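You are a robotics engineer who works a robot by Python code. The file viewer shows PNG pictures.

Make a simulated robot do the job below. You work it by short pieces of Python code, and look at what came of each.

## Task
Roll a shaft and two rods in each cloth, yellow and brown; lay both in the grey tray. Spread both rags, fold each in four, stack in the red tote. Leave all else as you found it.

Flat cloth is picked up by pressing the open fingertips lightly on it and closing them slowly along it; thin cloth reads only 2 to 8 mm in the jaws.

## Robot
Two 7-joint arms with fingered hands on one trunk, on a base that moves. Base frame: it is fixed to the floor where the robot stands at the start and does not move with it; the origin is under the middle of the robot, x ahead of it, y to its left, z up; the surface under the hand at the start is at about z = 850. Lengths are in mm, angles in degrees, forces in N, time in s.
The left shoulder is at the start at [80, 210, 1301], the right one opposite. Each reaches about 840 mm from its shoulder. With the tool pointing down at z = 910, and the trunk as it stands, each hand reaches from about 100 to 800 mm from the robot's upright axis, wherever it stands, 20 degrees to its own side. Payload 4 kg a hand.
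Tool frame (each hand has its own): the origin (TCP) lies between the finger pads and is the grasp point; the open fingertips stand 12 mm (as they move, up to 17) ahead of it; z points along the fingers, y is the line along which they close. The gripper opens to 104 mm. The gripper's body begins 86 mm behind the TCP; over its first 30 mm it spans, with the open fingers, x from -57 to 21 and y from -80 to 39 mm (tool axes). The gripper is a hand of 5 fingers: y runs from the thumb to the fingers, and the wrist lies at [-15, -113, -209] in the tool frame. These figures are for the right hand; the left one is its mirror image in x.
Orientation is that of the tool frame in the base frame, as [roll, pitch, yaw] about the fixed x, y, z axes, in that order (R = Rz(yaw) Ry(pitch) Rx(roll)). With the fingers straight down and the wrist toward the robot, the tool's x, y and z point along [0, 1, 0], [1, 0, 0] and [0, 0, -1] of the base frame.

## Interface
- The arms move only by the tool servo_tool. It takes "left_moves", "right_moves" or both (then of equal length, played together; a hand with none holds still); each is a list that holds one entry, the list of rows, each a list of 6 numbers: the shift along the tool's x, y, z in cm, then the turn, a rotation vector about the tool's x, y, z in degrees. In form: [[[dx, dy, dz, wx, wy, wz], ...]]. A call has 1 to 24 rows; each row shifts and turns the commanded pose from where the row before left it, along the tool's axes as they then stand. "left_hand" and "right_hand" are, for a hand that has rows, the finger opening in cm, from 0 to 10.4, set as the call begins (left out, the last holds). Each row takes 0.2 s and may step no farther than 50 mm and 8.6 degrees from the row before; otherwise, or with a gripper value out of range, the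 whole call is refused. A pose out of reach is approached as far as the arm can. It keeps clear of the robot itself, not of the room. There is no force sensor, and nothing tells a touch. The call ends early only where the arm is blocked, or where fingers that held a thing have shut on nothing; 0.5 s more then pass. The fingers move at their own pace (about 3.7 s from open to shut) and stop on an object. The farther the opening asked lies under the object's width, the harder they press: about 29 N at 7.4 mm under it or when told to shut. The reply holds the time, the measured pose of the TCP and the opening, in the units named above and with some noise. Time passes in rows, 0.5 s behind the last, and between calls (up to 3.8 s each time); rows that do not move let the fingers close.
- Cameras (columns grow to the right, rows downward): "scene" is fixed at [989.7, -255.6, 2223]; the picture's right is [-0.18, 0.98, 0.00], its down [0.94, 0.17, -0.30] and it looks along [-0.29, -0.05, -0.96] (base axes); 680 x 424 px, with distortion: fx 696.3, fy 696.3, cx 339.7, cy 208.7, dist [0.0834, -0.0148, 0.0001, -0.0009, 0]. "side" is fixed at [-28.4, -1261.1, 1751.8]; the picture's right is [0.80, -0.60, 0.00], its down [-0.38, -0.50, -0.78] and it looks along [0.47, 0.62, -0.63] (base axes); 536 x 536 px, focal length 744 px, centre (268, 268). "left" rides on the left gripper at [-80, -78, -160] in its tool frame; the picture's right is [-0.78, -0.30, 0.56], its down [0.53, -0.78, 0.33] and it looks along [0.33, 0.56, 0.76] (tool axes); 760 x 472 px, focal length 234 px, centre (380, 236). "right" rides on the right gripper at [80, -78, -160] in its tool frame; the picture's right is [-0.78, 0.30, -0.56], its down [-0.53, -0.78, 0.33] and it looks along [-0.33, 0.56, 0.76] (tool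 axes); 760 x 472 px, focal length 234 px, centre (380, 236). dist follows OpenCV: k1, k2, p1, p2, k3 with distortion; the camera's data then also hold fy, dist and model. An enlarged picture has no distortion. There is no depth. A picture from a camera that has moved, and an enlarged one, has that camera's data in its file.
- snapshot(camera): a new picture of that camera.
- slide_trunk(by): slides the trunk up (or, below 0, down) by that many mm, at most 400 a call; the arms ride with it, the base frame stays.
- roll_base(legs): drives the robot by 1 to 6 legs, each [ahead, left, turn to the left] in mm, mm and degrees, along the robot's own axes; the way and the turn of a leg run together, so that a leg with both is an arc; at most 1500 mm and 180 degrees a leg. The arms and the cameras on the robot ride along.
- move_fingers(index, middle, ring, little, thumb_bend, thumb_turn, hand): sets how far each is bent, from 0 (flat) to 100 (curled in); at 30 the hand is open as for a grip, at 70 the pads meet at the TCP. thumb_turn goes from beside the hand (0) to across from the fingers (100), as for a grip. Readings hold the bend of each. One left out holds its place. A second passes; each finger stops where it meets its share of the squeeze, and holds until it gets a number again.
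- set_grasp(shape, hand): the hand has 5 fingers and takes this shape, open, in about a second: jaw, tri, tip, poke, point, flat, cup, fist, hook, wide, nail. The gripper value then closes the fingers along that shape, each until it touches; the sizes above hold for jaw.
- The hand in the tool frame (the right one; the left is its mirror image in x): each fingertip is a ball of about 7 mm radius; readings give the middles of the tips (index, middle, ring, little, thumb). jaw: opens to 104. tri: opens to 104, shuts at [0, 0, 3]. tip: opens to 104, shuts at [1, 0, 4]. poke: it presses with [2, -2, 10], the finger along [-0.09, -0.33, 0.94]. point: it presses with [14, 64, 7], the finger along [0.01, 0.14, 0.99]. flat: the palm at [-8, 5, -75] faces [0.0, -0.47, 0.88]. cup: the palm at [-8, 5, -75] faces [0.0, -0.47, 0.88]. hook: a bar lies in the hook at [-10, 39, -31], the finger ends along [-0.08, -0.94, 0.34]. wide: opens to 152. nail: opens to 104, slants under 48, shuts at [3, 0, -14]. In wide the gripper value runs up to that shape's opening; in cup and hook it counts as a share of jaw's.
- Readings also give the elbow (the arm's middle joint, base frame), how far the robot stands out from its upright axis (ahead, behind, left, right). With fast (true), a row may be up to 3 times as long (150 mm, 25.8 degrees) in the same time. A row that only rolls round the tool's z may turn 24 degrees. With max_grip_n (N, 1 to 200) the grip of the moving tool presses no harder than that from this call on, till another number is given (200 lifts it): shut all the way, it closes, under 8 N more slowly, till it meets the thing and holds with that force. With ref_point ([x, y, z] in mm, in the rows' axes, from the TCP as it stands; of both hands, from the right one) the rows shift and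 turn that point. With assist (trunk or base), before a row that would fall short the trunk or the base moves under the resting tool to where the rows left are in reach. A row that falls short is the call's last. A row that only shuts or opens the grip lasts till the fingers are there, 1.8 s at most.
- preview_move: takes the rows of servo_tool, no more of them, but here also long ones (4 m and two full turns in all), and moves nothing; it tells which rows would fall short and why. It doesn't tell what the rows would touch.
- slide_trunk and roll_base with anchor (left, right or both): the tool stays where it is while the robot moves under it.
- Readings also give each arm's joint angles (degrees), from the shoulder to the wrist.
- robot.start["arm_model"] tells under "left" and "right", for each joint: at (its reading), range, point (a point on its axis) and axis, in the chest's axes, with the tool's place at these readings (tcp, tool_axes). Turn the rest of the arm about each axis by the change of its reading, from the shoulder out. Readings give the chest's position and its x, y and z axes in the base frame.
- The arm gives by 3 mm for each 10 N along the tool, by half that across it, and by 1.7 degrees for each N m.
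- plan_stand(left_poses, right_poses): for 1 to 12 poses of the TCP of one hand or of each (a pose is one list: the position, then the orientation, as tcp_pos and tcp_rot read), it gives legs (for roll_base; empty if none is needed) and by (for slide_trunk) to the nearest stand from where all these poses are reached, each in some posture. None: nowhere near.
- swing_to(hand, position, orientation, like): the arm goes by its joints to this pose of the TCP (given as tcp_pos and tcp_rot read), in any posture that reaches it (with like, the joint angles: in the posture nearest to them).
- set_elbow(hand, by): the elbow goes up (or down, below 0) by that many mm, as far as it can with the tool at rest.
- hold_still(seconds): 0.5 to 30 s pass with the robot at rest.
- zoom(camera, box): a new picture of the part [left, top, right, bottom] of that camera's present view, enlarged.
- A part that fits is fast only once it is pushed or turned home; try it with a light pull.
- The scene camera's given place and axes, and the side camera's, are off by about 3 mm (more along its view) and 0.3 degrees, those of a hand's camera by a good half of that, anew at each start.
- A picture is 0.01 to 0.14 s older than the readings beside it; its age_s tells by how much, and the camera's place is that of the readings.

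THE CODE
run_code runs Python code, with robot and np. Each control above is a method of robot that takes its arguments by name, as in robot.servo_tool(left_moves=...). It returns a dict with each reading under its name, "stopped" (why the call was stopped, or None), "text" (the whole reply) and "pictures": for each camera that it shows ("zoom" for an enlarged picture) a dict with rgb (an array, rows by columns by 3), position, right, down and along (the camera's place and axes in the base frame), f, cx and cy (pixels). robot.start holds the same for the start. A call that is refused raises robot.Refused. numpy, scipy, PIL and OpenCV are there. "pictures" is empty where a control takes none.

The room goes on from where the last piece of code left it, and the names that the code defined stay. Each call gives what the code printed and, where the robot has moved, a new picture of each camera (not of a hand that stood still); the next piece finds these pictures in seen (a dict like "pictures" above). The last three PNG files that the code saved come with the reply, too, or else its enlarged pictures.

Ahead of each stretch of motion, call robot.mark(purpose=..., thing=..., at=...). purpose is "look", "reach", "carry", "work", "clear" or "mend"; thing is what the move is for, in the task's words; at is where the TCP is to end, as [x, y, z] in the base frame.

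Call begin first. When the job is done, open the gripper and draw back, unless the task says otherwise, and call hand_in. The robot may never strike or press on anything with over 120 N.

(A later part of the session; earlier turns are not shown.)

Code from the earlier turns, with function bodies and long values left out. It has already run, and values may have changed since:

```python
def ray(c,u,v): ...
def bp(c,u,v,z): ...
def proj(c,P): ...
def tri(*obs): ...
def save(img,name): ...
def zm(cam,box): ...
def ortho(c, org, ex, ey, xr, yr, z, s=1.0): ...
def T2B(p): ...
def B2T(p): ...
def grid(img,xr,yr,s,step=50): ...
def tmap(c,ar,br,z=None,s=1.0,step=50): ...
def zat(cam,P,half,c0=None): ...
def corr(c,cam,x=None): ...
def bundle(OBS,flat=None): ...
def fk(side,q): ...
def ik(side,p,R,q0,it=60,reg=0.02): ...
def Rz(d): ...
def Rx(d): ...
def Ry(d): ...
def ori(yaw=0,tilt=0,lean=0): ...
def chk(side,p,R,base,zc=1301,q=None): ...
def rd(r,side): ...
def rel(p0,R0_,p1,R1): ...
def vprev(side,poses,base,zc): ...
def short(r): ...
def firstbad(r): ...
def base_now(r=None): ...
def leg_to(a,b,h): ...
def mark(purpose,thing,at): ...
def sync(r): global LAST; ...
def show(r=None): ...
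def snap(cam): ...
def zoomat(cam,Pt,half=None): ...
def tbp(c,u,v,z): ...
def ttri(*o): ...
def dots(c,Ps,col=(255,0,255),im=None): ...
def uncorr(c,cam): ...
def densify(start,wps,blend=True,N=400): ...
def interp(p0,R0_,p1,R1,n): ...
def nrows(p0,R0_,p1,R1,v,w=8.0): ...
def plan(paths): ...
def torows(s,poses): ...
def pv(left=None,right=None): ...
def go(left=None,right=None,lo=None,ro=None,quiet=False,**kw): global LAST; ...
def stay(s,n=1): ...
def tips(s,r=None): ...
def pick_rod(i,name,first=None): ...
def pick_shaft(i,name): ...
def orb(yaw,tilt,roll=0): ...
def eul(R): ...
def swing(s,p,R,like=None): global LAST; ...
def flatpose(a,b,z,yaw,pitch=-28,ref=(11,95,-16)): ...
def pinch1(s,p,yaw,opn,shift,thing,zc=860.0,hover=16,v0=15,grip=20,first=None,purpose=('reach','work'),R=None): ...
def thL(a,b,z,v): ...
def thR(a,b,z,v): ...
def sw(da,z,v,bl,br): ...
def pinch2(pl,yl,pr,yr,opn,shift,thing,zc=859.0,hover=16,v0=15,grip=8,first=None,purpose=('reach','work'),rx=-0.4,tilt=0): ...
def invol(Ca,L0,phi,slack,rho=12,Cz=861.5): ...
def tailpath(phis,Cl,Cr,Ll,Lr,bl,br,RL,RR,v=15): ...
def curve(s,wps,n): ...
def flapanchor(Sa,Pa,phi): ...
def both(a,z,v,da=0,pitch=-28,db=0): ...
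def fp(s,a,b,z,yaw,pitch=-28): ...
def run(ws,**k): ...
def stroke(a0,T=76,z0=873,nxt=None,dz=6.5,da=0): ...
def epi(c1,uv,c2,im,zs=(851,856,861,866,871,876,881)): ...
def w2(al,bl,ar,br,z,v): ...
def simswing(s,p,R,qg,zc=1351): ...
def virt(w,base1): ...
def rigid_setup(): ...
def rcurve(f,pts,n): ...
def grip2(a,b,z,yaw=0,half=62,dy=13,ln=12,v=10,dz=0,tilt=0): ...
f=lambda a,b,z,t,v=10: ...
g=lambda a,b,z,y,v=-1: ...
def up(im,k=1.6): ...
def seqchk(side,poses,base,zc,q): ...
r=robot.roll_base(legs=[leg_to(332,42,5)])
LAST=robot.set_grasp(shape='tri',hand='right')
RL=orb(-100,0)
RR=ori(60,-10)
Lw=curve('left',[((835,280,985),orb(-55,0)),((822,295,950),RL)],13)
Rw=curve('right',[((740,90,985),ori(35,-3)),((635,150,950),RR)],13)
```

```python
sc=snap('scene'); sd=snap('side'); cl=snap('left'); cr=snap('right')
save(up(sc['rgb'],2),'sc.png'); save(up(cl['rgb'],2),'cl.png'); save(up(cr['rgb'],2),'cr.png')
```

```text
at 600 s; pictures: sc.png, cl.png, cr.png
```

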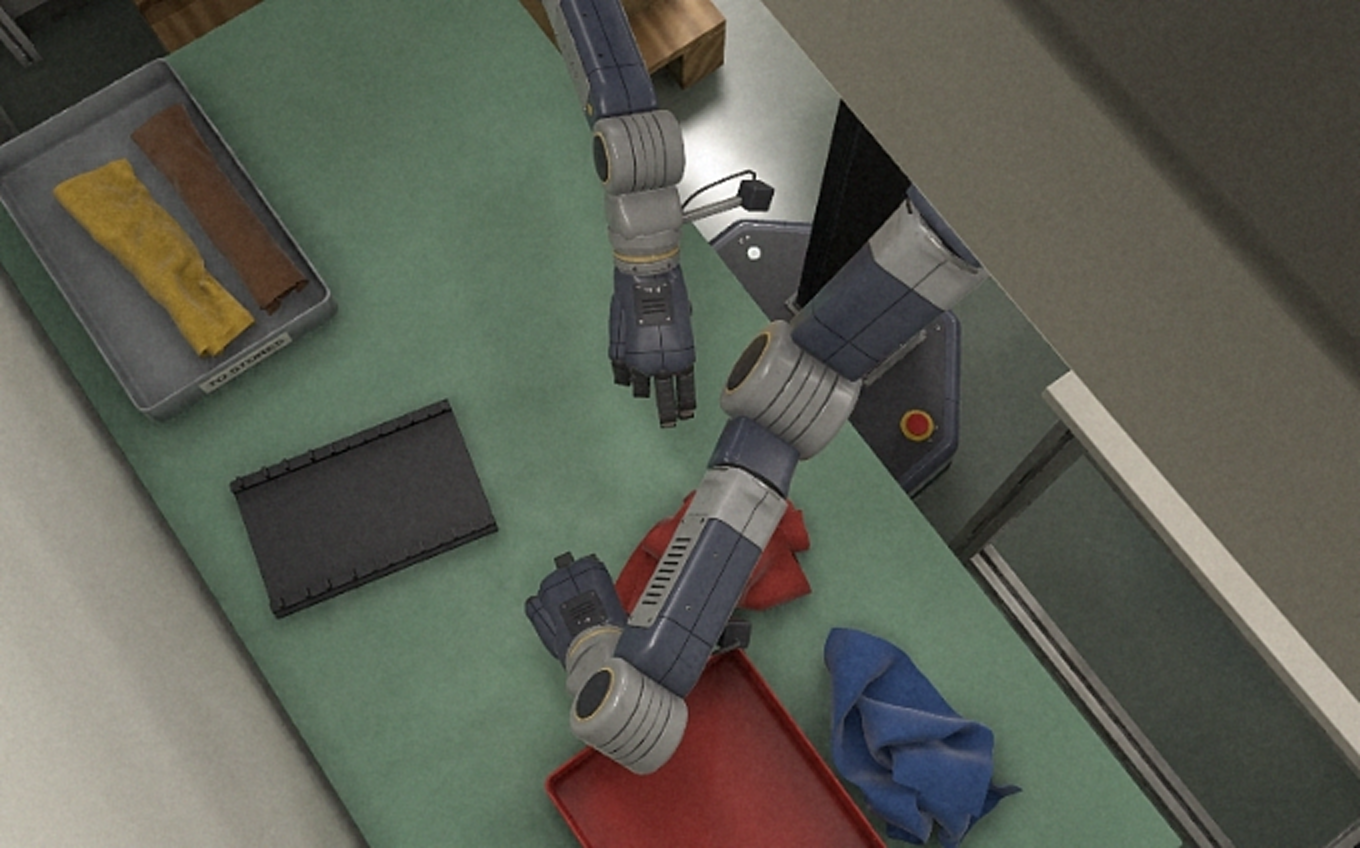

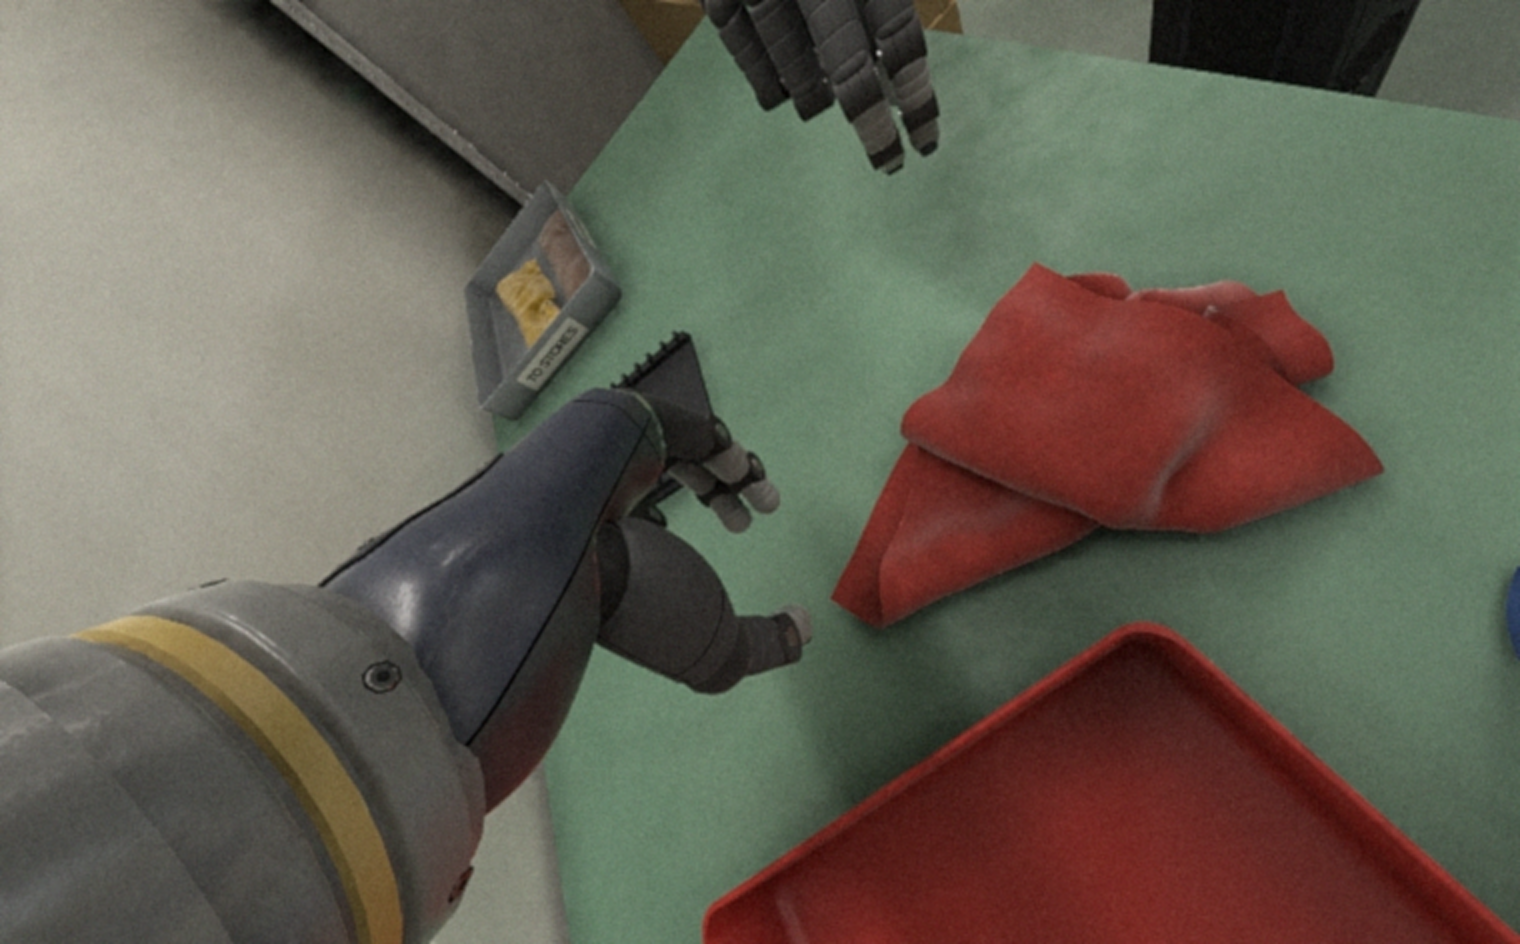

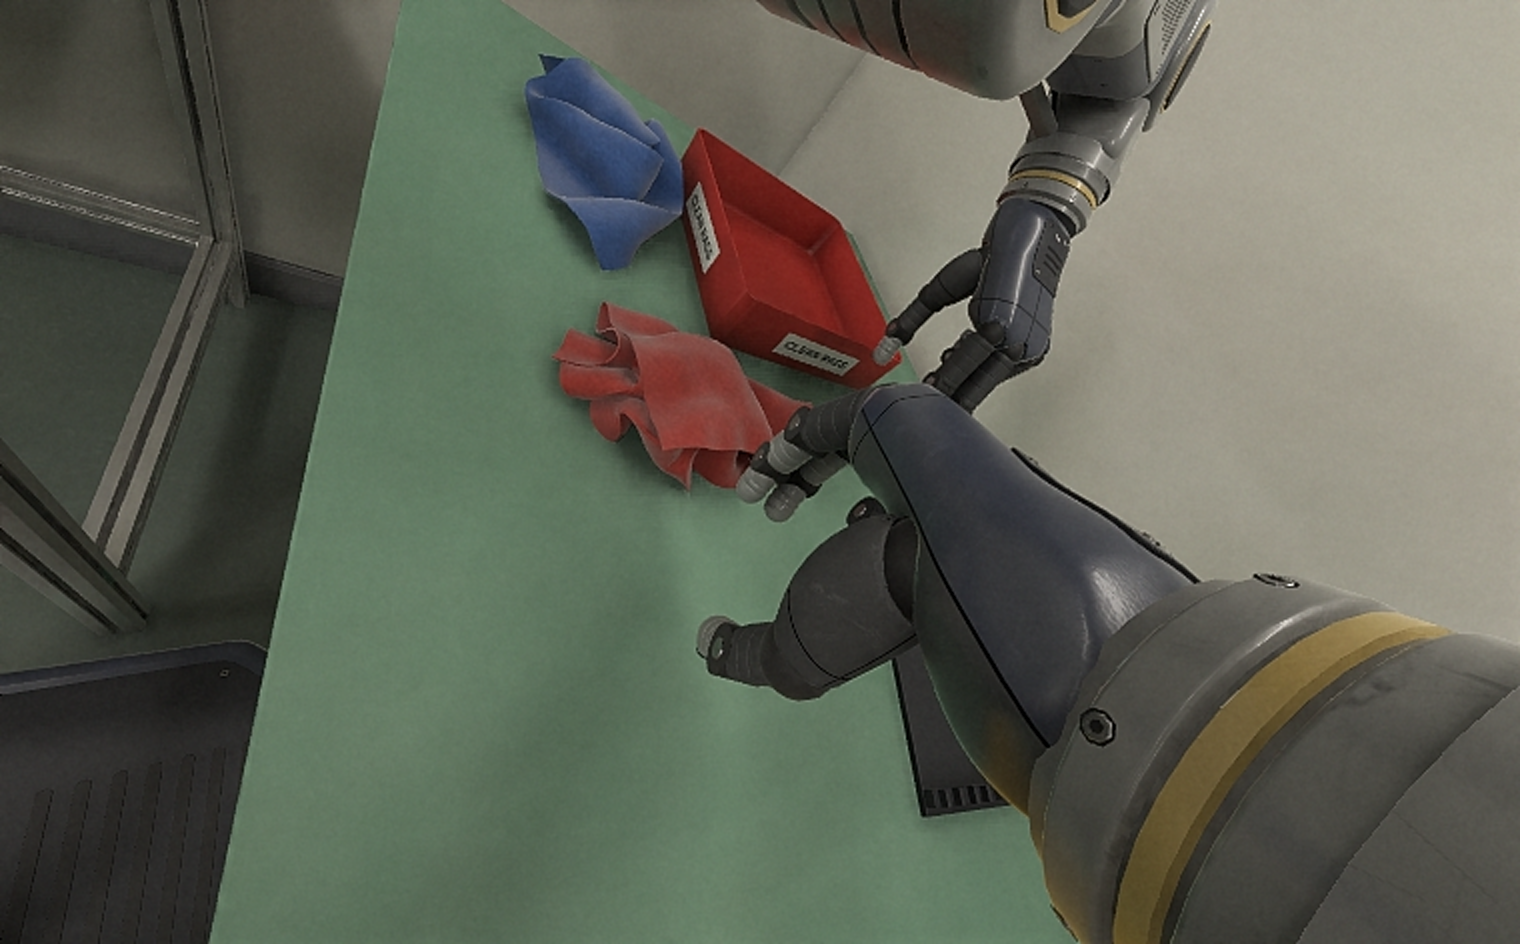

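```python
zr=zoomat('right',[645,250,875],45); zl=zoomat('left',[645,250,875],55); zs=zoomat('side',[660,270,875],50)
save(zr['rgb'],'zr.png'); save(zl['rgb'],'zl.png'); save(zs['rgb'],'zs.png')
print(zr['rgb'].shape,zl['rgb'].shape,zs['rgb'].shape)
```

```text
(472, 760, 3) (472, 760, 3) (536, 536, 3)
at 600 s; pictures: zr.png, zl.png, zs.png
```

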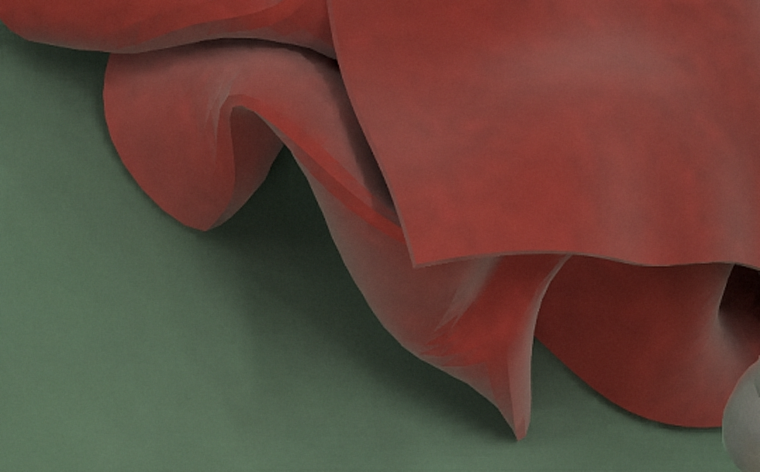

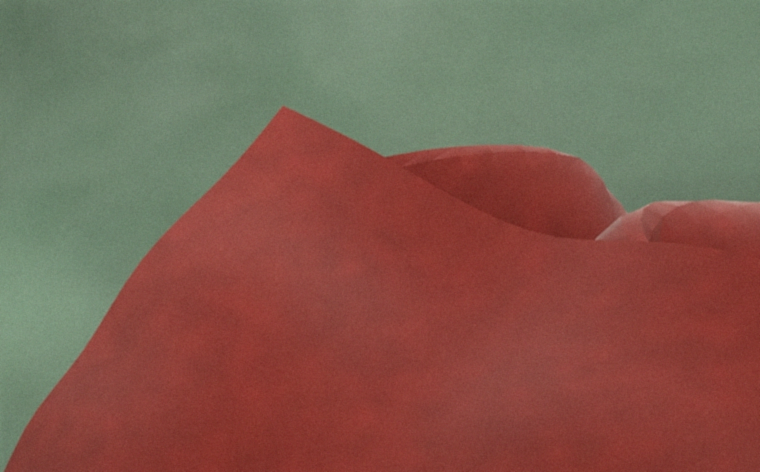

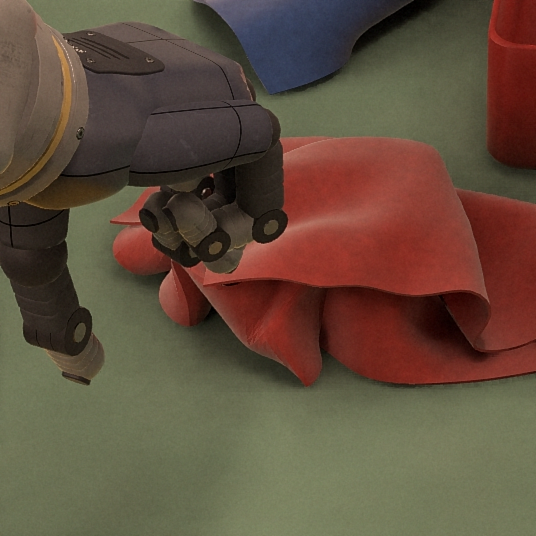

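```python
R2,res=ttri((zr,414,267),(zl,283,107),(zs,203,285)); print(R2,res)
print(ttri((zr,414,267),(zl,283,107)))
print('R4',ttri((zr,521,440),(zs,308,386)))
def edge3(cA,ptsA,cB,polyB):
    "for points of A find matching on polyline B by min residual"
    polyB=np.array(polyB,float); d=np.r_[0,np.cumsum(np.linalg.norm(np.diff(polyB,axis=0),axis=1))]
    S=np.linspace(0,d[-1],150); Q=np.stack([np.interp(S,d,polyB[:,k]) for k in range(2)],1)
    for u,v in ptsA:
        best=min(((ttri((cA,u,v),(cB,*q)),q) for q in Q),key=lambda x:np.sum(x[0][1]))
        print((u,v),best[0][0],np.round(best[0][1],2),best[1].round())
print('edge toward far'); edge3(zr,[(480,257),(560,253),(650,265),(740,264)],zs,[(203,285),(240,281),(280,280),(330,287),(370,288),(410,295),(450,291),(485,297)])
print('edge toward left'); edge3(zr,[(395,205),(370,140),(345,80),(330,20)],zl,[(283,107),(340,132),(385,157),(440,188),(500,220),(550,236),(600,240),(700,247),(760,252)])
```

```text
[641.9 233.9 891. ] [2.  2.1 0.4]
(array([641.9, 233.7, 890.6]), array([2., 2.]))
R4 (array([680.3, 232.4, 849.7]), array([0.2, 0.2]))
edge toward far
(480, 257) [651.  238.2 890.6] [0.1 0.1] [230. 282.]
(560, 253) [664.6 241.  890.7] [0.1 0.1] [268. 280.]
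(650, 265) [682.5 243.2 888.5] [0. 0.] [317. 285.]
(740, 264) [704.1 249.2 884.4] [0. 0.] [378. 289.]
edge toward left
(395, 205) [641.2 247.5 886.7] [0. 0.] [384. 156.]
(370, 140) [640.3 259.8 884.2] [0. 0.] [464. 201.]
(345, 80) [638.6 270.9 882.7] [0.1 0.1] [546. 235.]
(330, 20) [636.2 279.8 884.8] [0. 0.] [624. 242.]
at 600 s; pictures: none, as the robot has not moved
```

```python
print('cams',B2T(zr['position']),B2T(zl['position']),B2T(zs['position']))
print('lower outline zr-zl'); edge3(zr,[(400,342),(375,312),(350,270),(325,215),(295,152),(260,115),(238,105)],zl,[(385,157),(430,149),(480,146),(530,148),(570,156),(595,172),(620,205)])
print('lower outline zr-zs'); edge3(zr,[(470,385),(430,360),(400,342),(375,312),(350,270),(325,215)],zs,[(180,262),(200,290),(222,320),(245,345),(280,365),(308,386)])
print('R4 edge'); edge3(zr,[(530,380),(535,320),(545,285),(570,256)],zs,[(308,386),(320,370),(320,330),(322,305),(330,288)])
print(LAST['right_fingertips'],LAST['right_opening']); print(LAST['left_fingertips'],LAST['left_opening'])
```

```text
cams [ 515.2   97.8 1093.8] [ 757.2  385.1 1111. ] [ 859.3 -925.5 1752.4]
lower outline zr-zl
(400, 342) [640.3 236.3 875.6] [6.7 6.7] [385. 157.]
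(375, 312) [638.7 238.6 876.2] [4. 4.] [385. 157.]
(350, 270) [637.2 241.8 877.9] [0.7 0.7] [385. 157.]
(325, 215) [633.7 248.3 880.3] [0. 0.] [436. 149.]
(295, 152) [629.7 257.4 881.5] [0. 0.] [517. 147.]
(260, 115) [626.5 264.7 878.8] [0. 0.] [585. 165.]
(238, 105) [626.1 269.9 873.3] [0. 0.] [620. 205.]
lower outline zr-zs
(470, 385) [654.3 225.  877.7] [0. 0.] [234. 333.]
(430, 360) [662.5 242.1 854.9] [0. 0.] [264. 356.]
(400, 342) [655.3 242.3 859. ] [0.1 0.1] [245. 345.]
(375, 312) [668.  264.8 830.9] [0. 0.] [289. 371.]
(350, 270) [645.1 250.  864.9] [0. 0.] [221. 318.]
(325, 215) [637.9 253.7 872.8] [0. 0.] [203. 294.]
R4 edge
(530, 380) [683.3 243.2 850.6] [0. 0.] [320. 368.]
(535, 320) [682.2 251.1 856.6] [0. 0.] [320. 342.]
(545, 285) [681.9 254.8 861.6] [0. 0.] [320. 325.]
(570, 256) [682.3 256.  869.2] [0. 0.] [322. 307.]
[[7.7, 31.4, 3.6], [-7.7, 33.0, 4.3], [-25.7, -7.3, -54.6], [-37.3, -8.2, -62.6], [0.0, -33.5, 3.1]] 48.9
[[-7.8, 27.4, 3.7], [8.7, 26.9, 3.6], [25.0, -7.3, -55.5], [37.4, -7.6, -62.0], [-0.3, -28.2, 3.2]] 40.8
at 600 s; pictures: none, as the robot has not moved
```

```python
z1=zoomat('left',[800,290,853],80); save(z1['rgb'],'z1.png')
save(tmap(z1,(720,870),(220,370),852,4,10),'m1.png')
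z2=zoomat('side',[790,290,855],50); save(z2['rgb'],'z2.png')
```

```text
at 600 s; pictures: z1.png, m1.png, z2.png
```

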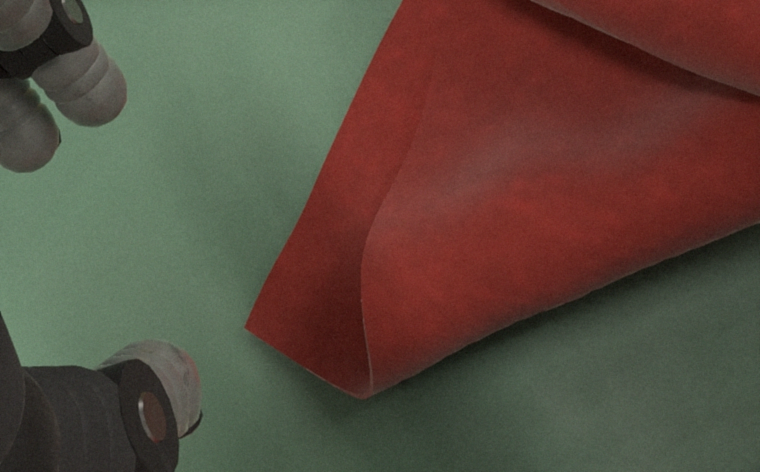

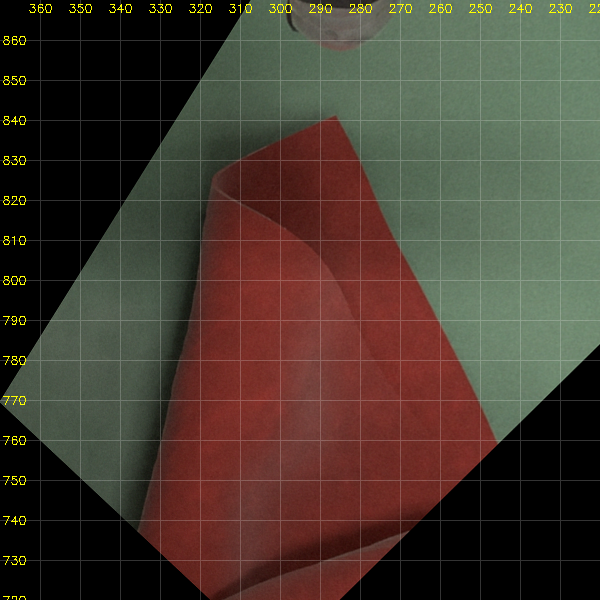

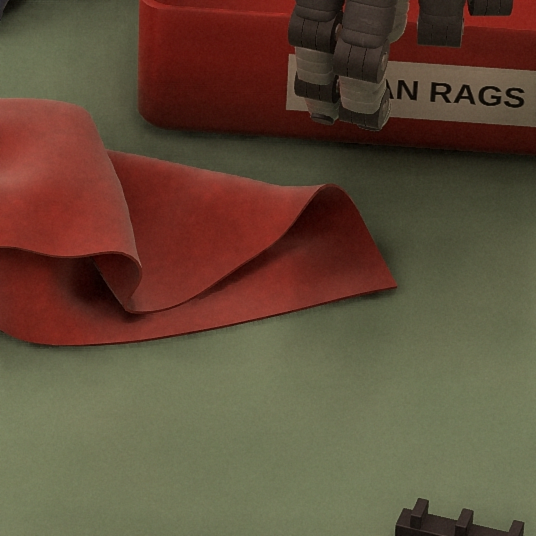

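```python
print('R1',ttri((z1,247,327),(z2,397,288)))
print('e1'); edge3(z1,[(275,347),(305,366),(335,385),(362,398)],z2,[(397,288),(380,255),(365,225),(350,198),(340,187),(330,184)])
print('upper e1'); edge3(z1,[(371,380),(367,340),(363,290),(366,245),(385,200),(405,155),(425,100)],z2,[(330,184),(318,190),(300,215),(280,240),(240,267),(200,295),(165,309),(135,312)])
print('e2'); edge3(z1,[(270,280),(300,218),(325,160),(355,95),(400,3)],z2,[(397,288),(340,297),(280,311),(220,324),(160,338),(100,344),(40,344)])
zr1=zoomat('right',[820,290,853],45); save(zr1['rgb'],'zr1.png'); save(dots(z1,[[838.5,290.3,851]]),'z1d.png')
```

```text
R1 (array([839.7, 287. , 852.9]), array([0.5, 0.5]))
e1
(275, 347) [837.7 294.2 850. ] [0. 0.] [394. 282.]
(305, 366) [833.4 303.  852.1] [0. 0.] [384. 263.]
(335, 385) [829.  311.4 854.5] [0. 0.] [375. 244.]
(362, 398) [824.2 318.4 859. ] [0. 0.] [364. 223.]
upper e1
(371, 380) [813.2 320.6 875.2] [2.9 2.9] [330. 184.]
(367, 340) [810.9 314.9 878.4] [0.3 0.3] [330. 184.]
(363, 290) [805.5 306.4 878.8] [0.1 0.1] [314. 195.]
(366, 245) [800.1 297.5 874.3] [0. 0.] [298. 217.]
(385, 200) [791.8 289.4 866.7] [0. 0.] [273. 244.]
(405, 155) [782.4 282.3 862.4] [0. 0.] [247. 263.]
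(425, 100) [770.9 272.9 857.5] [0. 0.] [213. 286.]
e2
(270, 280) [828.5 281.6 853.4] [0.1 0.1] [368. 293.]
(300, 218) [813.  274.2 853.7] [0.1 0.1] [325. 300.]
(325, 160) [799.3 266.6 853.9] [0. 0.] [287. 309.]
(355, 95) [783.2 258.3 853.8] [0.1 0.1] [242. 319.]
(400, 3) [760.2 246.8 853.5] [0.2 0.2] [178. 334.]
at 600 s; pictures: zr1.png, z1d.png
```

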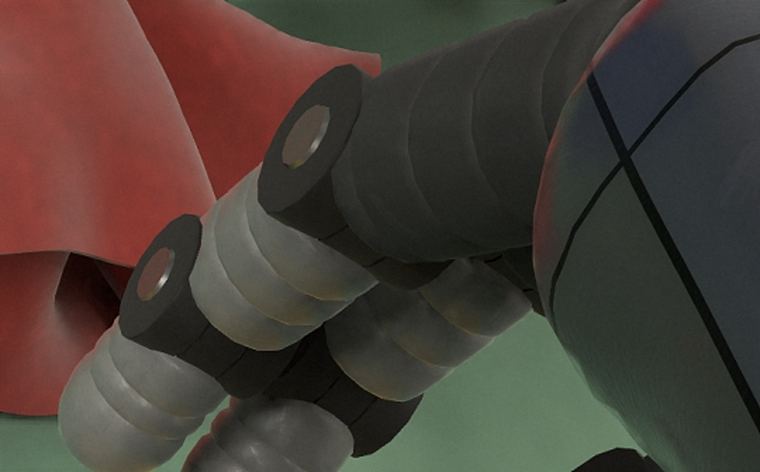

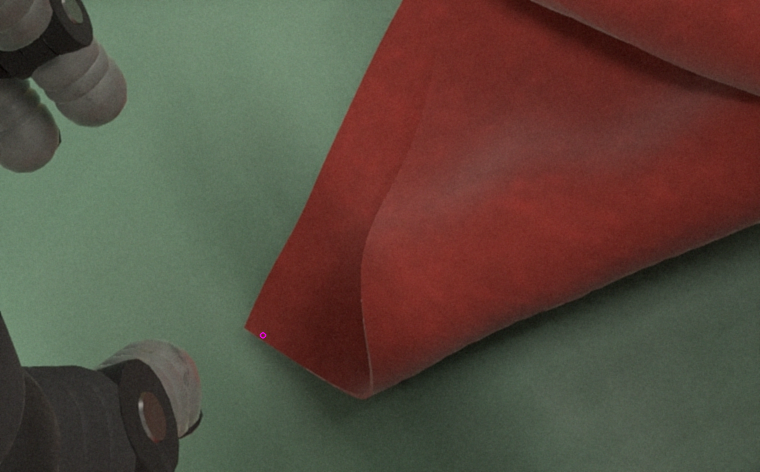

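```python
RLp=orb(27,0)@Rx(-1.2); PL=np.array([807.8,283.4,859.5])
RRp=ori(80,-45); G=np.array([659,255,886.5]); hR=np.array([np.cos(np.radians(80)),np.sin(np.radians(80)),0])
b0=base_now(); qL=LAST['left_joint angles']; qR=LAST['right_joint angles']
print('pick')
qL1=seqchk('left',[(PL+[0,0,45],RLp),(PL,RLp),([800,285,1000],ori(20,-10)),([790,280,1160],ori(15,-20))],b0,1351,qL)
qR1=seqchk('right',[(G-40*hR+[0,0,14],RRp),(G,RRp),([630,210,1000],ori(70,-45)),([610,170,1160],ori(65,-45))],b0,1351,qR)
b1=(245,-130,0)
print('lay')
seqchk('left',[([765,60,1150],ori(0,-20)),([765,-100,1000],ori(0,-10)),([765,-270,875],ori(0,0))],b1,1351,qL1)
seqchk('right',[([530,60,1150],ori(65,-45)),([530,-100,1000],ori(60,-45)),([530,-270,880],ori(55,-40))],b1,1351,qR1)
WL=curve('left',[([818,292,945],orb(-40,0),0),(PL+[0,0,42],RLp,0)],16)
WR=curve('right',[([650,185,930],ori(72,-35),0),(G-42*hR+[0,0,15],RRp,0)],16)
pv(WL,WR)
```

```text
pick
    left [-58, 10, 57, 92, -24, -62, 25] e0 | [-57, 7, 55, 85, -24, -55, 30] e0 | [-56, 5, 51, 110, -18, -68, 18] e0 | [-53, 26, 52, 128, -23, -84, -8] e0
    right [41, 31, -120, 74, 8, 23, 20] e0 | [27, 26, -104, 65, 0, 23, 25] e0 | [72, 25, -136, 101, -3, -1, 20] e0 | [58, 38, -124, 134, -12, -34, 42] e0
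lay
    left [-46, 31, 53, 120, -11, -81, -21] e0 | [-66, 22, 47, 95, -30, -64, 17] e0 | [-62, 42, 40, 44, -52, -51, 46] e0
    right [29, 26, -101, 121, -6, -37, 31] e0 | [97, 46, -146, 113, 18, 12, -1] e97 | [106, 53, -146, 86, -7, 42, 25] e64
preview: every row is in reach
at 600 s; pictures: scene, side
```

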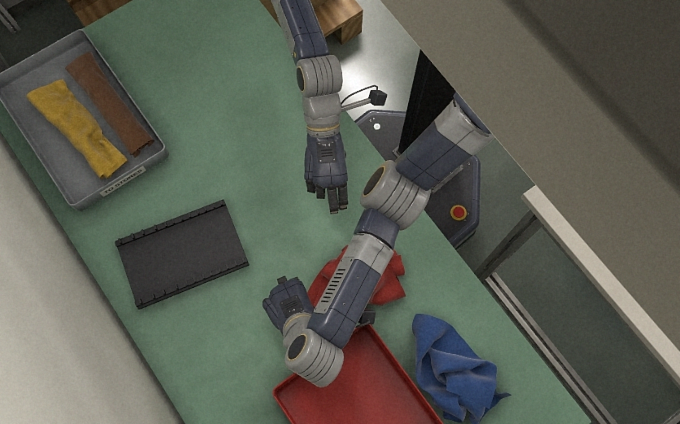

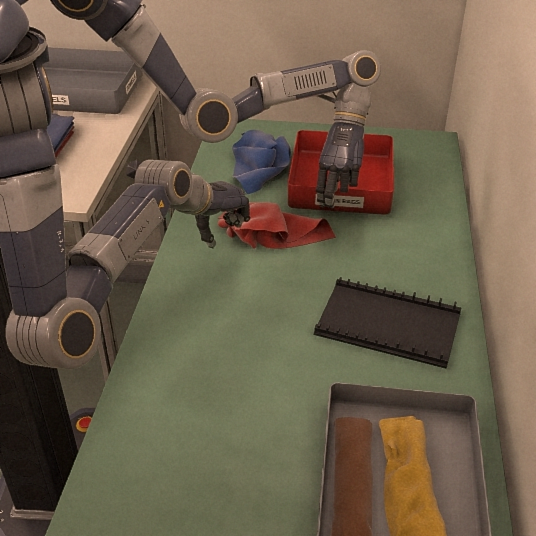

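```python
mark('reach','red rag',PL)
go(left=WL,right=WR,lo=32,ro=34)
print(tips('left')[[0,1,4]],tips('right')[[0,1,4]])
zr=zoomat('right',[650,240,885],70); zl=zoomat('left',[810,283,860],70); zs=zoomat('side',[720,260,900],70)
save(dots(zr,[R2,G]),'zr.png')
x=RLp[:,0]; y=RLp[:,1]; P0=np.r_[PL[:2],853]
save(dots(zl,[P0+23*y+8*x,P0+23*y-8*x,P0-23*y,[839.7,287,853]]),'zl.png'); save(zs['rgb'],'zs.png')
```

```text
t 605.7 stopped None base [332.2  41.1   4.9] chest z 1350.8
  left [808.  281.9 902.4] err [ 0.2 -1.5  0.9] [0.1 0.2 0. ] open 32.4 q [-64.3, 9.2, 62.2, 92.9, -24.3, -62.2, 26.3] elb [ 399.8  220.  1053. ]
  right [652.2 213.2 901.7] err [ 0.5 -0.5  0.2] [-0.  -0.2 -0.2] open 31.8 q [44.2, 31.6, -122.9, 75.6, 10.3, 22.4, 17.2] elb [ 551.3 -274.3 1101. ]
[[832.1 285.4 898.7]
 [823.8 300.8 898.6]
 [785.9 270.4 898.6]] [[648.6 234.8 914.8]
 [664.7 231.  915.5]
 [648.7 198.3 882. ]]
at 606 s; pictures: scene, right, left, side, zr.png, zl.png, zs.png
```

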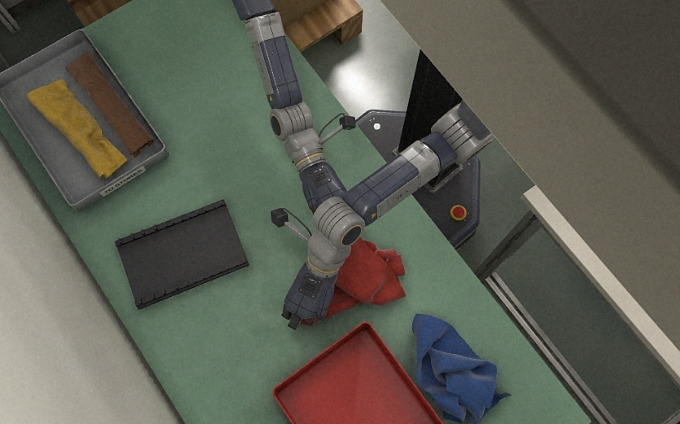

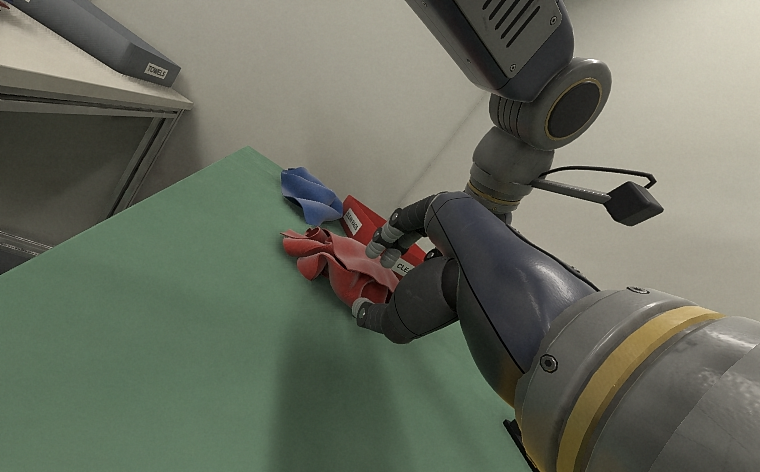

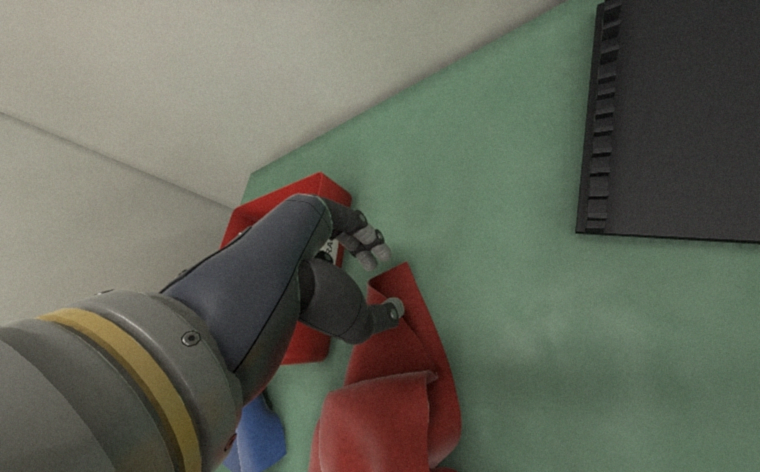

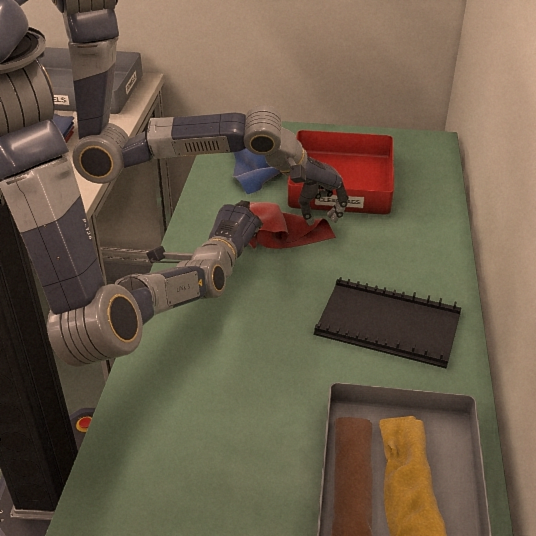

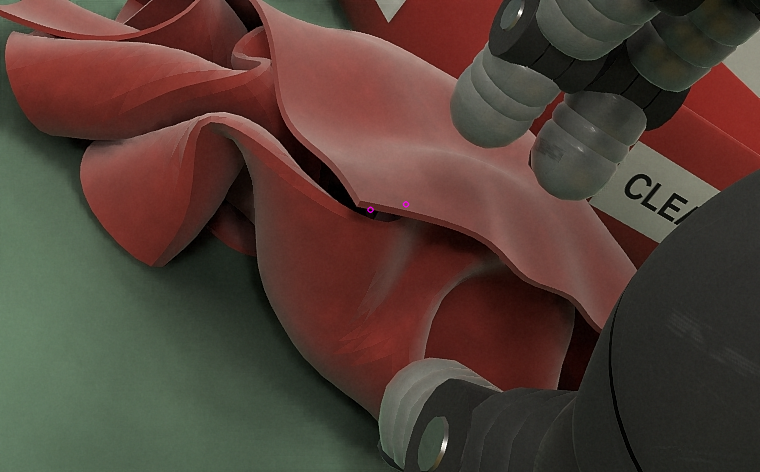

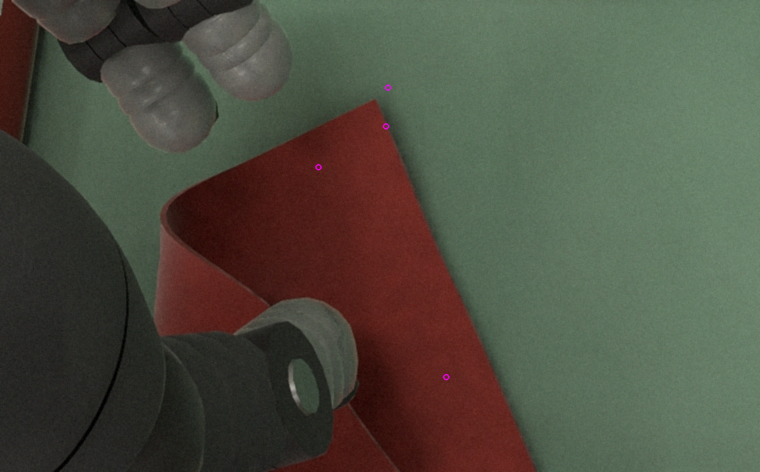

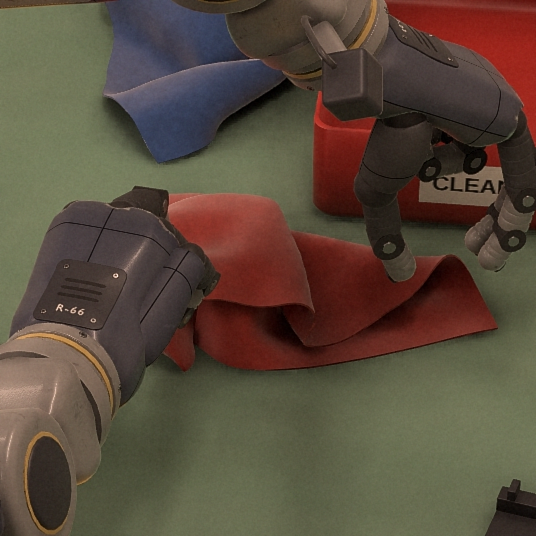

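```python
save(dots(zr,list(tips('right')[[0,1,4]])),'zr.png'); save(dots(zl,list(tips('left')[[0,1,4]])),'zl.png')
print(tbp(zl,376,99,853),tbp(zl,533,470,853),ttri((zl,376,99),(z1,247,327)),ttri((zl,376,99),(zs,497,328)))
print(ttri((zr,360,203),(cr,662/2-0.25,450/2-0.25)))
```

```text
[837.5 289.3 853. ] [773.8 256.9 853. ] (array([838.1, 288.2, 855.5]), array([1.3, 1.3])) (array([838.5, 290.9, 850.3]), array([0.1, 0.1]))
(array([640.1, 235.7, 890.3]), array([0.6, 0.6]))
at 606 s; pictures: zr.png, zl.png
```

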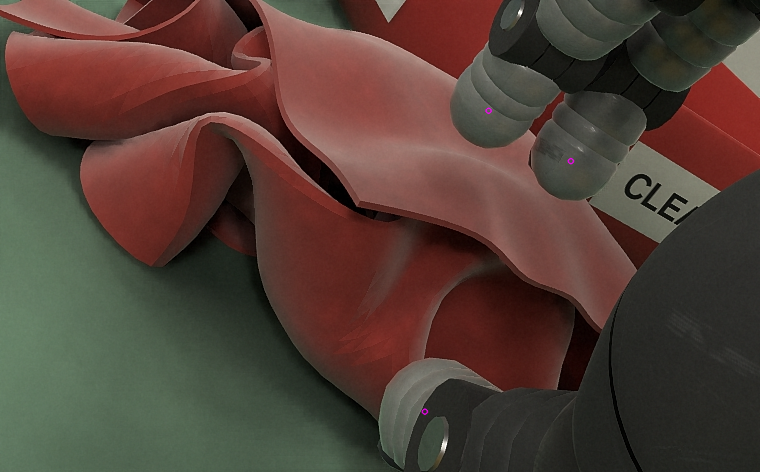

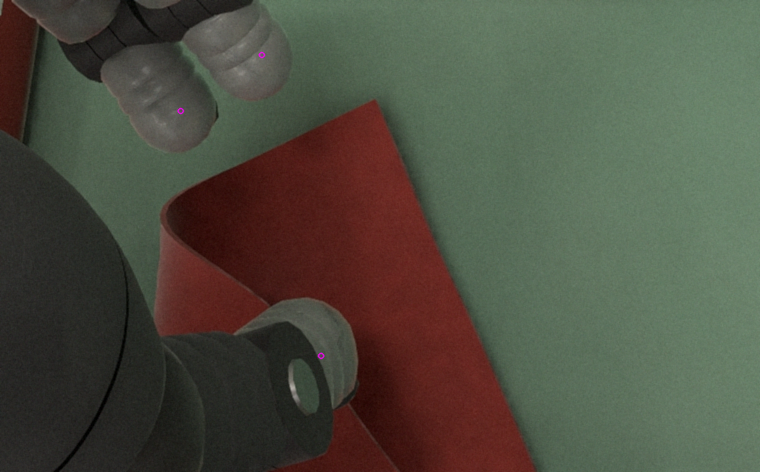

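```python
PL=np.array([807.0,285.0,859.6]); G=np.array([658,252.5,887.5]); yR=RRp[:,1]; Go=G+15*yR
WL=[(PL+[0,0,16],RLp,-3),(PL+[0,0,5],RLp,-2),(PL,RLp,-2)]
WR=[(Go-24*hR+[0,0,-1.5],RRp,-3),(Go-8*hR+[0,0,-1],RRp,-2),(Go,RRp,-2)]
assert pv(WL,WR)
mark('reach','red rag',PL)
go(left=WL,right=WR)
print(tips('left')[[0,1,4]],tips('right')[[0,1,4]])
zr=zoomat('right',[655,250,885],60); zl=zoomat('left',[810,283,860],70)
save(zr['rgb'],'zr.png'); save(zl['rgb'],'zl.png')
```

```text
preview: every row is in reach
t 607.5 stopped None base [332.1  41.2   4.9] chest z 1350.9
  left [807.  283.8 862.5] err [-0.  -1.2  2.9] [ 0.1  0.2 -0.1] open 32.7 q [-64.2, 7.1, 61.7, 86.3, -24.5, -55.5, 30.3] elb [ 395.   229.3 1052. ]
  right [660.  262.1 898.5] err [ 0.1 -0.8  0.4] [-0.1 -0.2 -0.2] open 31.8 q [27.7, 28.1, -108.1, 68.6, 10.0, 20.4, 17.8] elb [ 561.1 -229.9 1089. ]
[[831.1 287.2 858.8]
 [822.8 302.7 858.7]
 [785.6 274.4 858.7]] [[656.3 283.8 911.6]
 [672.5 279.9 912.3]
 [656.5 247.3 878.8]]
at 608 s; pictures: scene, right, left, side, zr.png, zl.png
```

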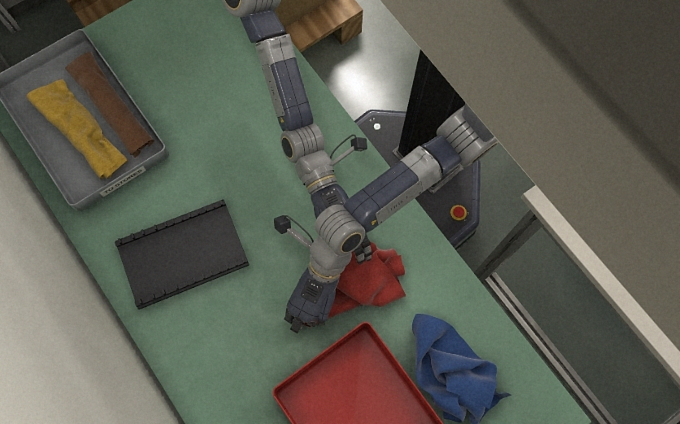

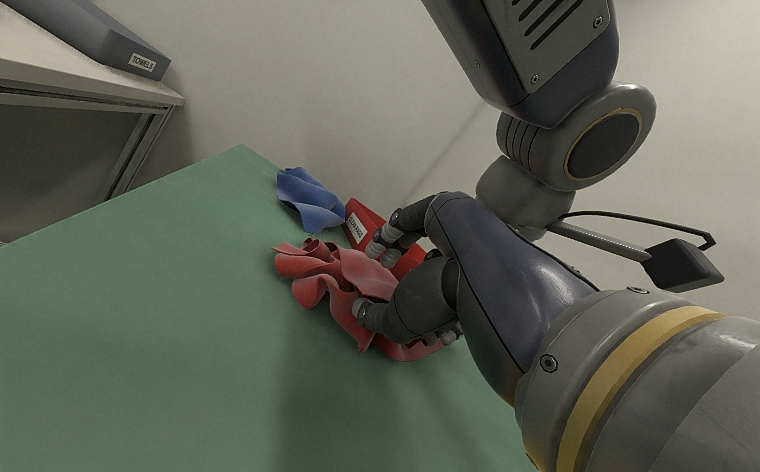

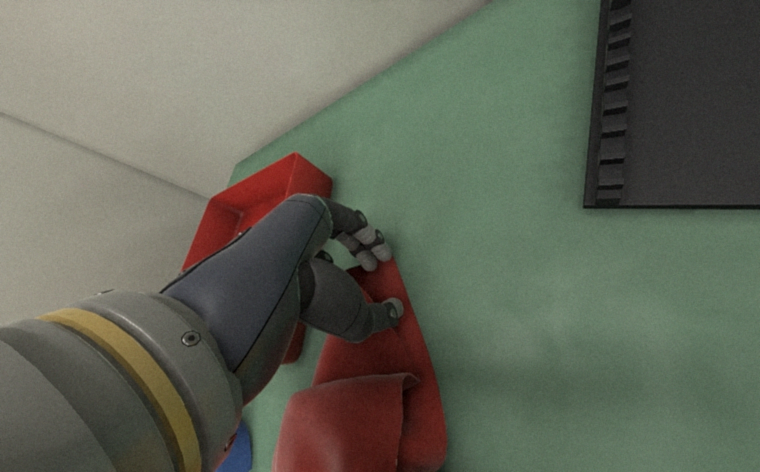

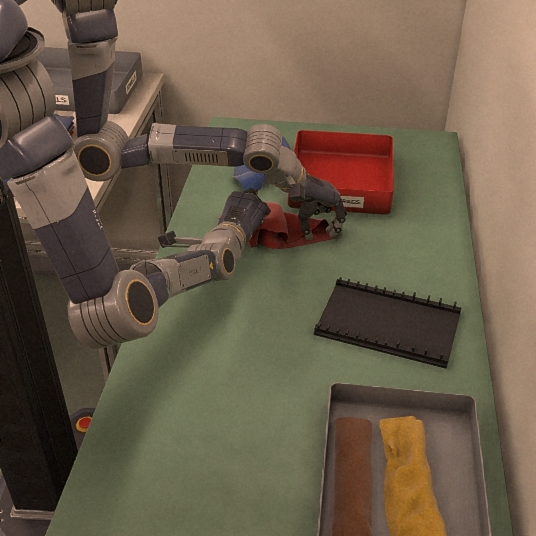

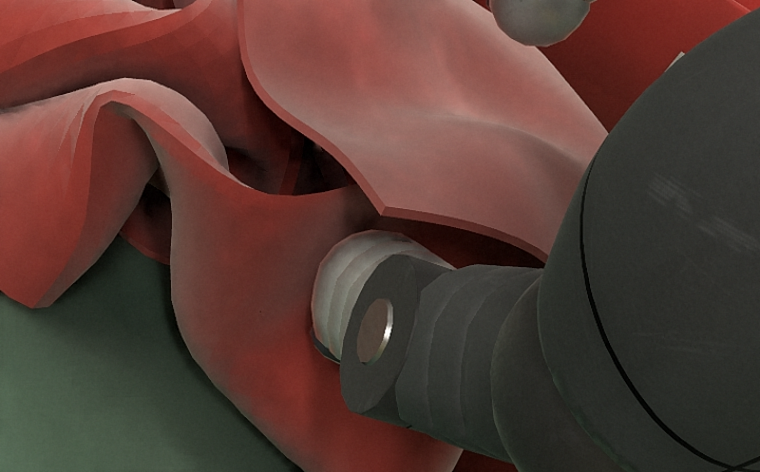

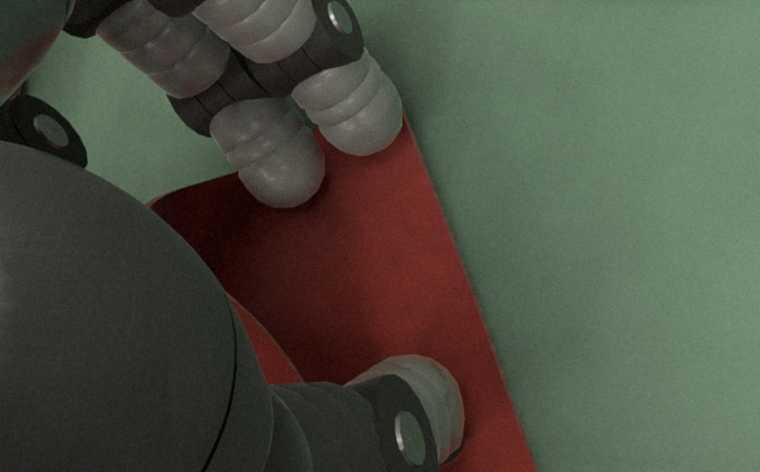

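```python
mark('work','red rag',PL)
G2=G+[0,0.5,4]; PL2=PL+[0,0,0.8]
go(left=[(PL2,RLp,-6),(PL2,RLp,-2)],right=[(G2,RRp,-6),(G2,RRp,-2)],lo=0,ro=0,max_grip_n=15)
print(tips('left')[[0,1,4]],tips('right')[[0,1,4]])
zr=zoomat('right',G2,60); zl=zoomat('left',[807,285,862],70)
save(zr['rgb'],'zr.png'); save(zl['rgb'],'zl.png')
```

```text
t 609.8 stopped None base [332.2  41.1   4.9] chest z 1350.8
  left [807.1 284.  863.4] err [ 0.1 -1.   3. ] [ 0.1 -0.  -0.1] open 0.0 q [-64.4, 6.9, 61.6, 86.5, -24.5, -55.5, 30.6] elb [ 394.3  230.  1052. ]
  right [658.2 252.3 891.5] err [ 0.2 -0.7  0. ] [-0.  -0.2 -0.2] open 0.0 q [30.4, 28.0, -110.7, 68.2, 9.7, 22.0, 17.6] elb [ 557.5 -236.2 1089. ]
[[815.5 277.1 859.5]
 [808.  292.6 858.4]
 [800.1 280.6 858.5]] [[651.5 258.7 890.1]
 [668.8 255.  888.8]
 [659.4 248.6 882.7]]
at 610 s; pictures: scene, right, left, side, zr.png, zl.png
```

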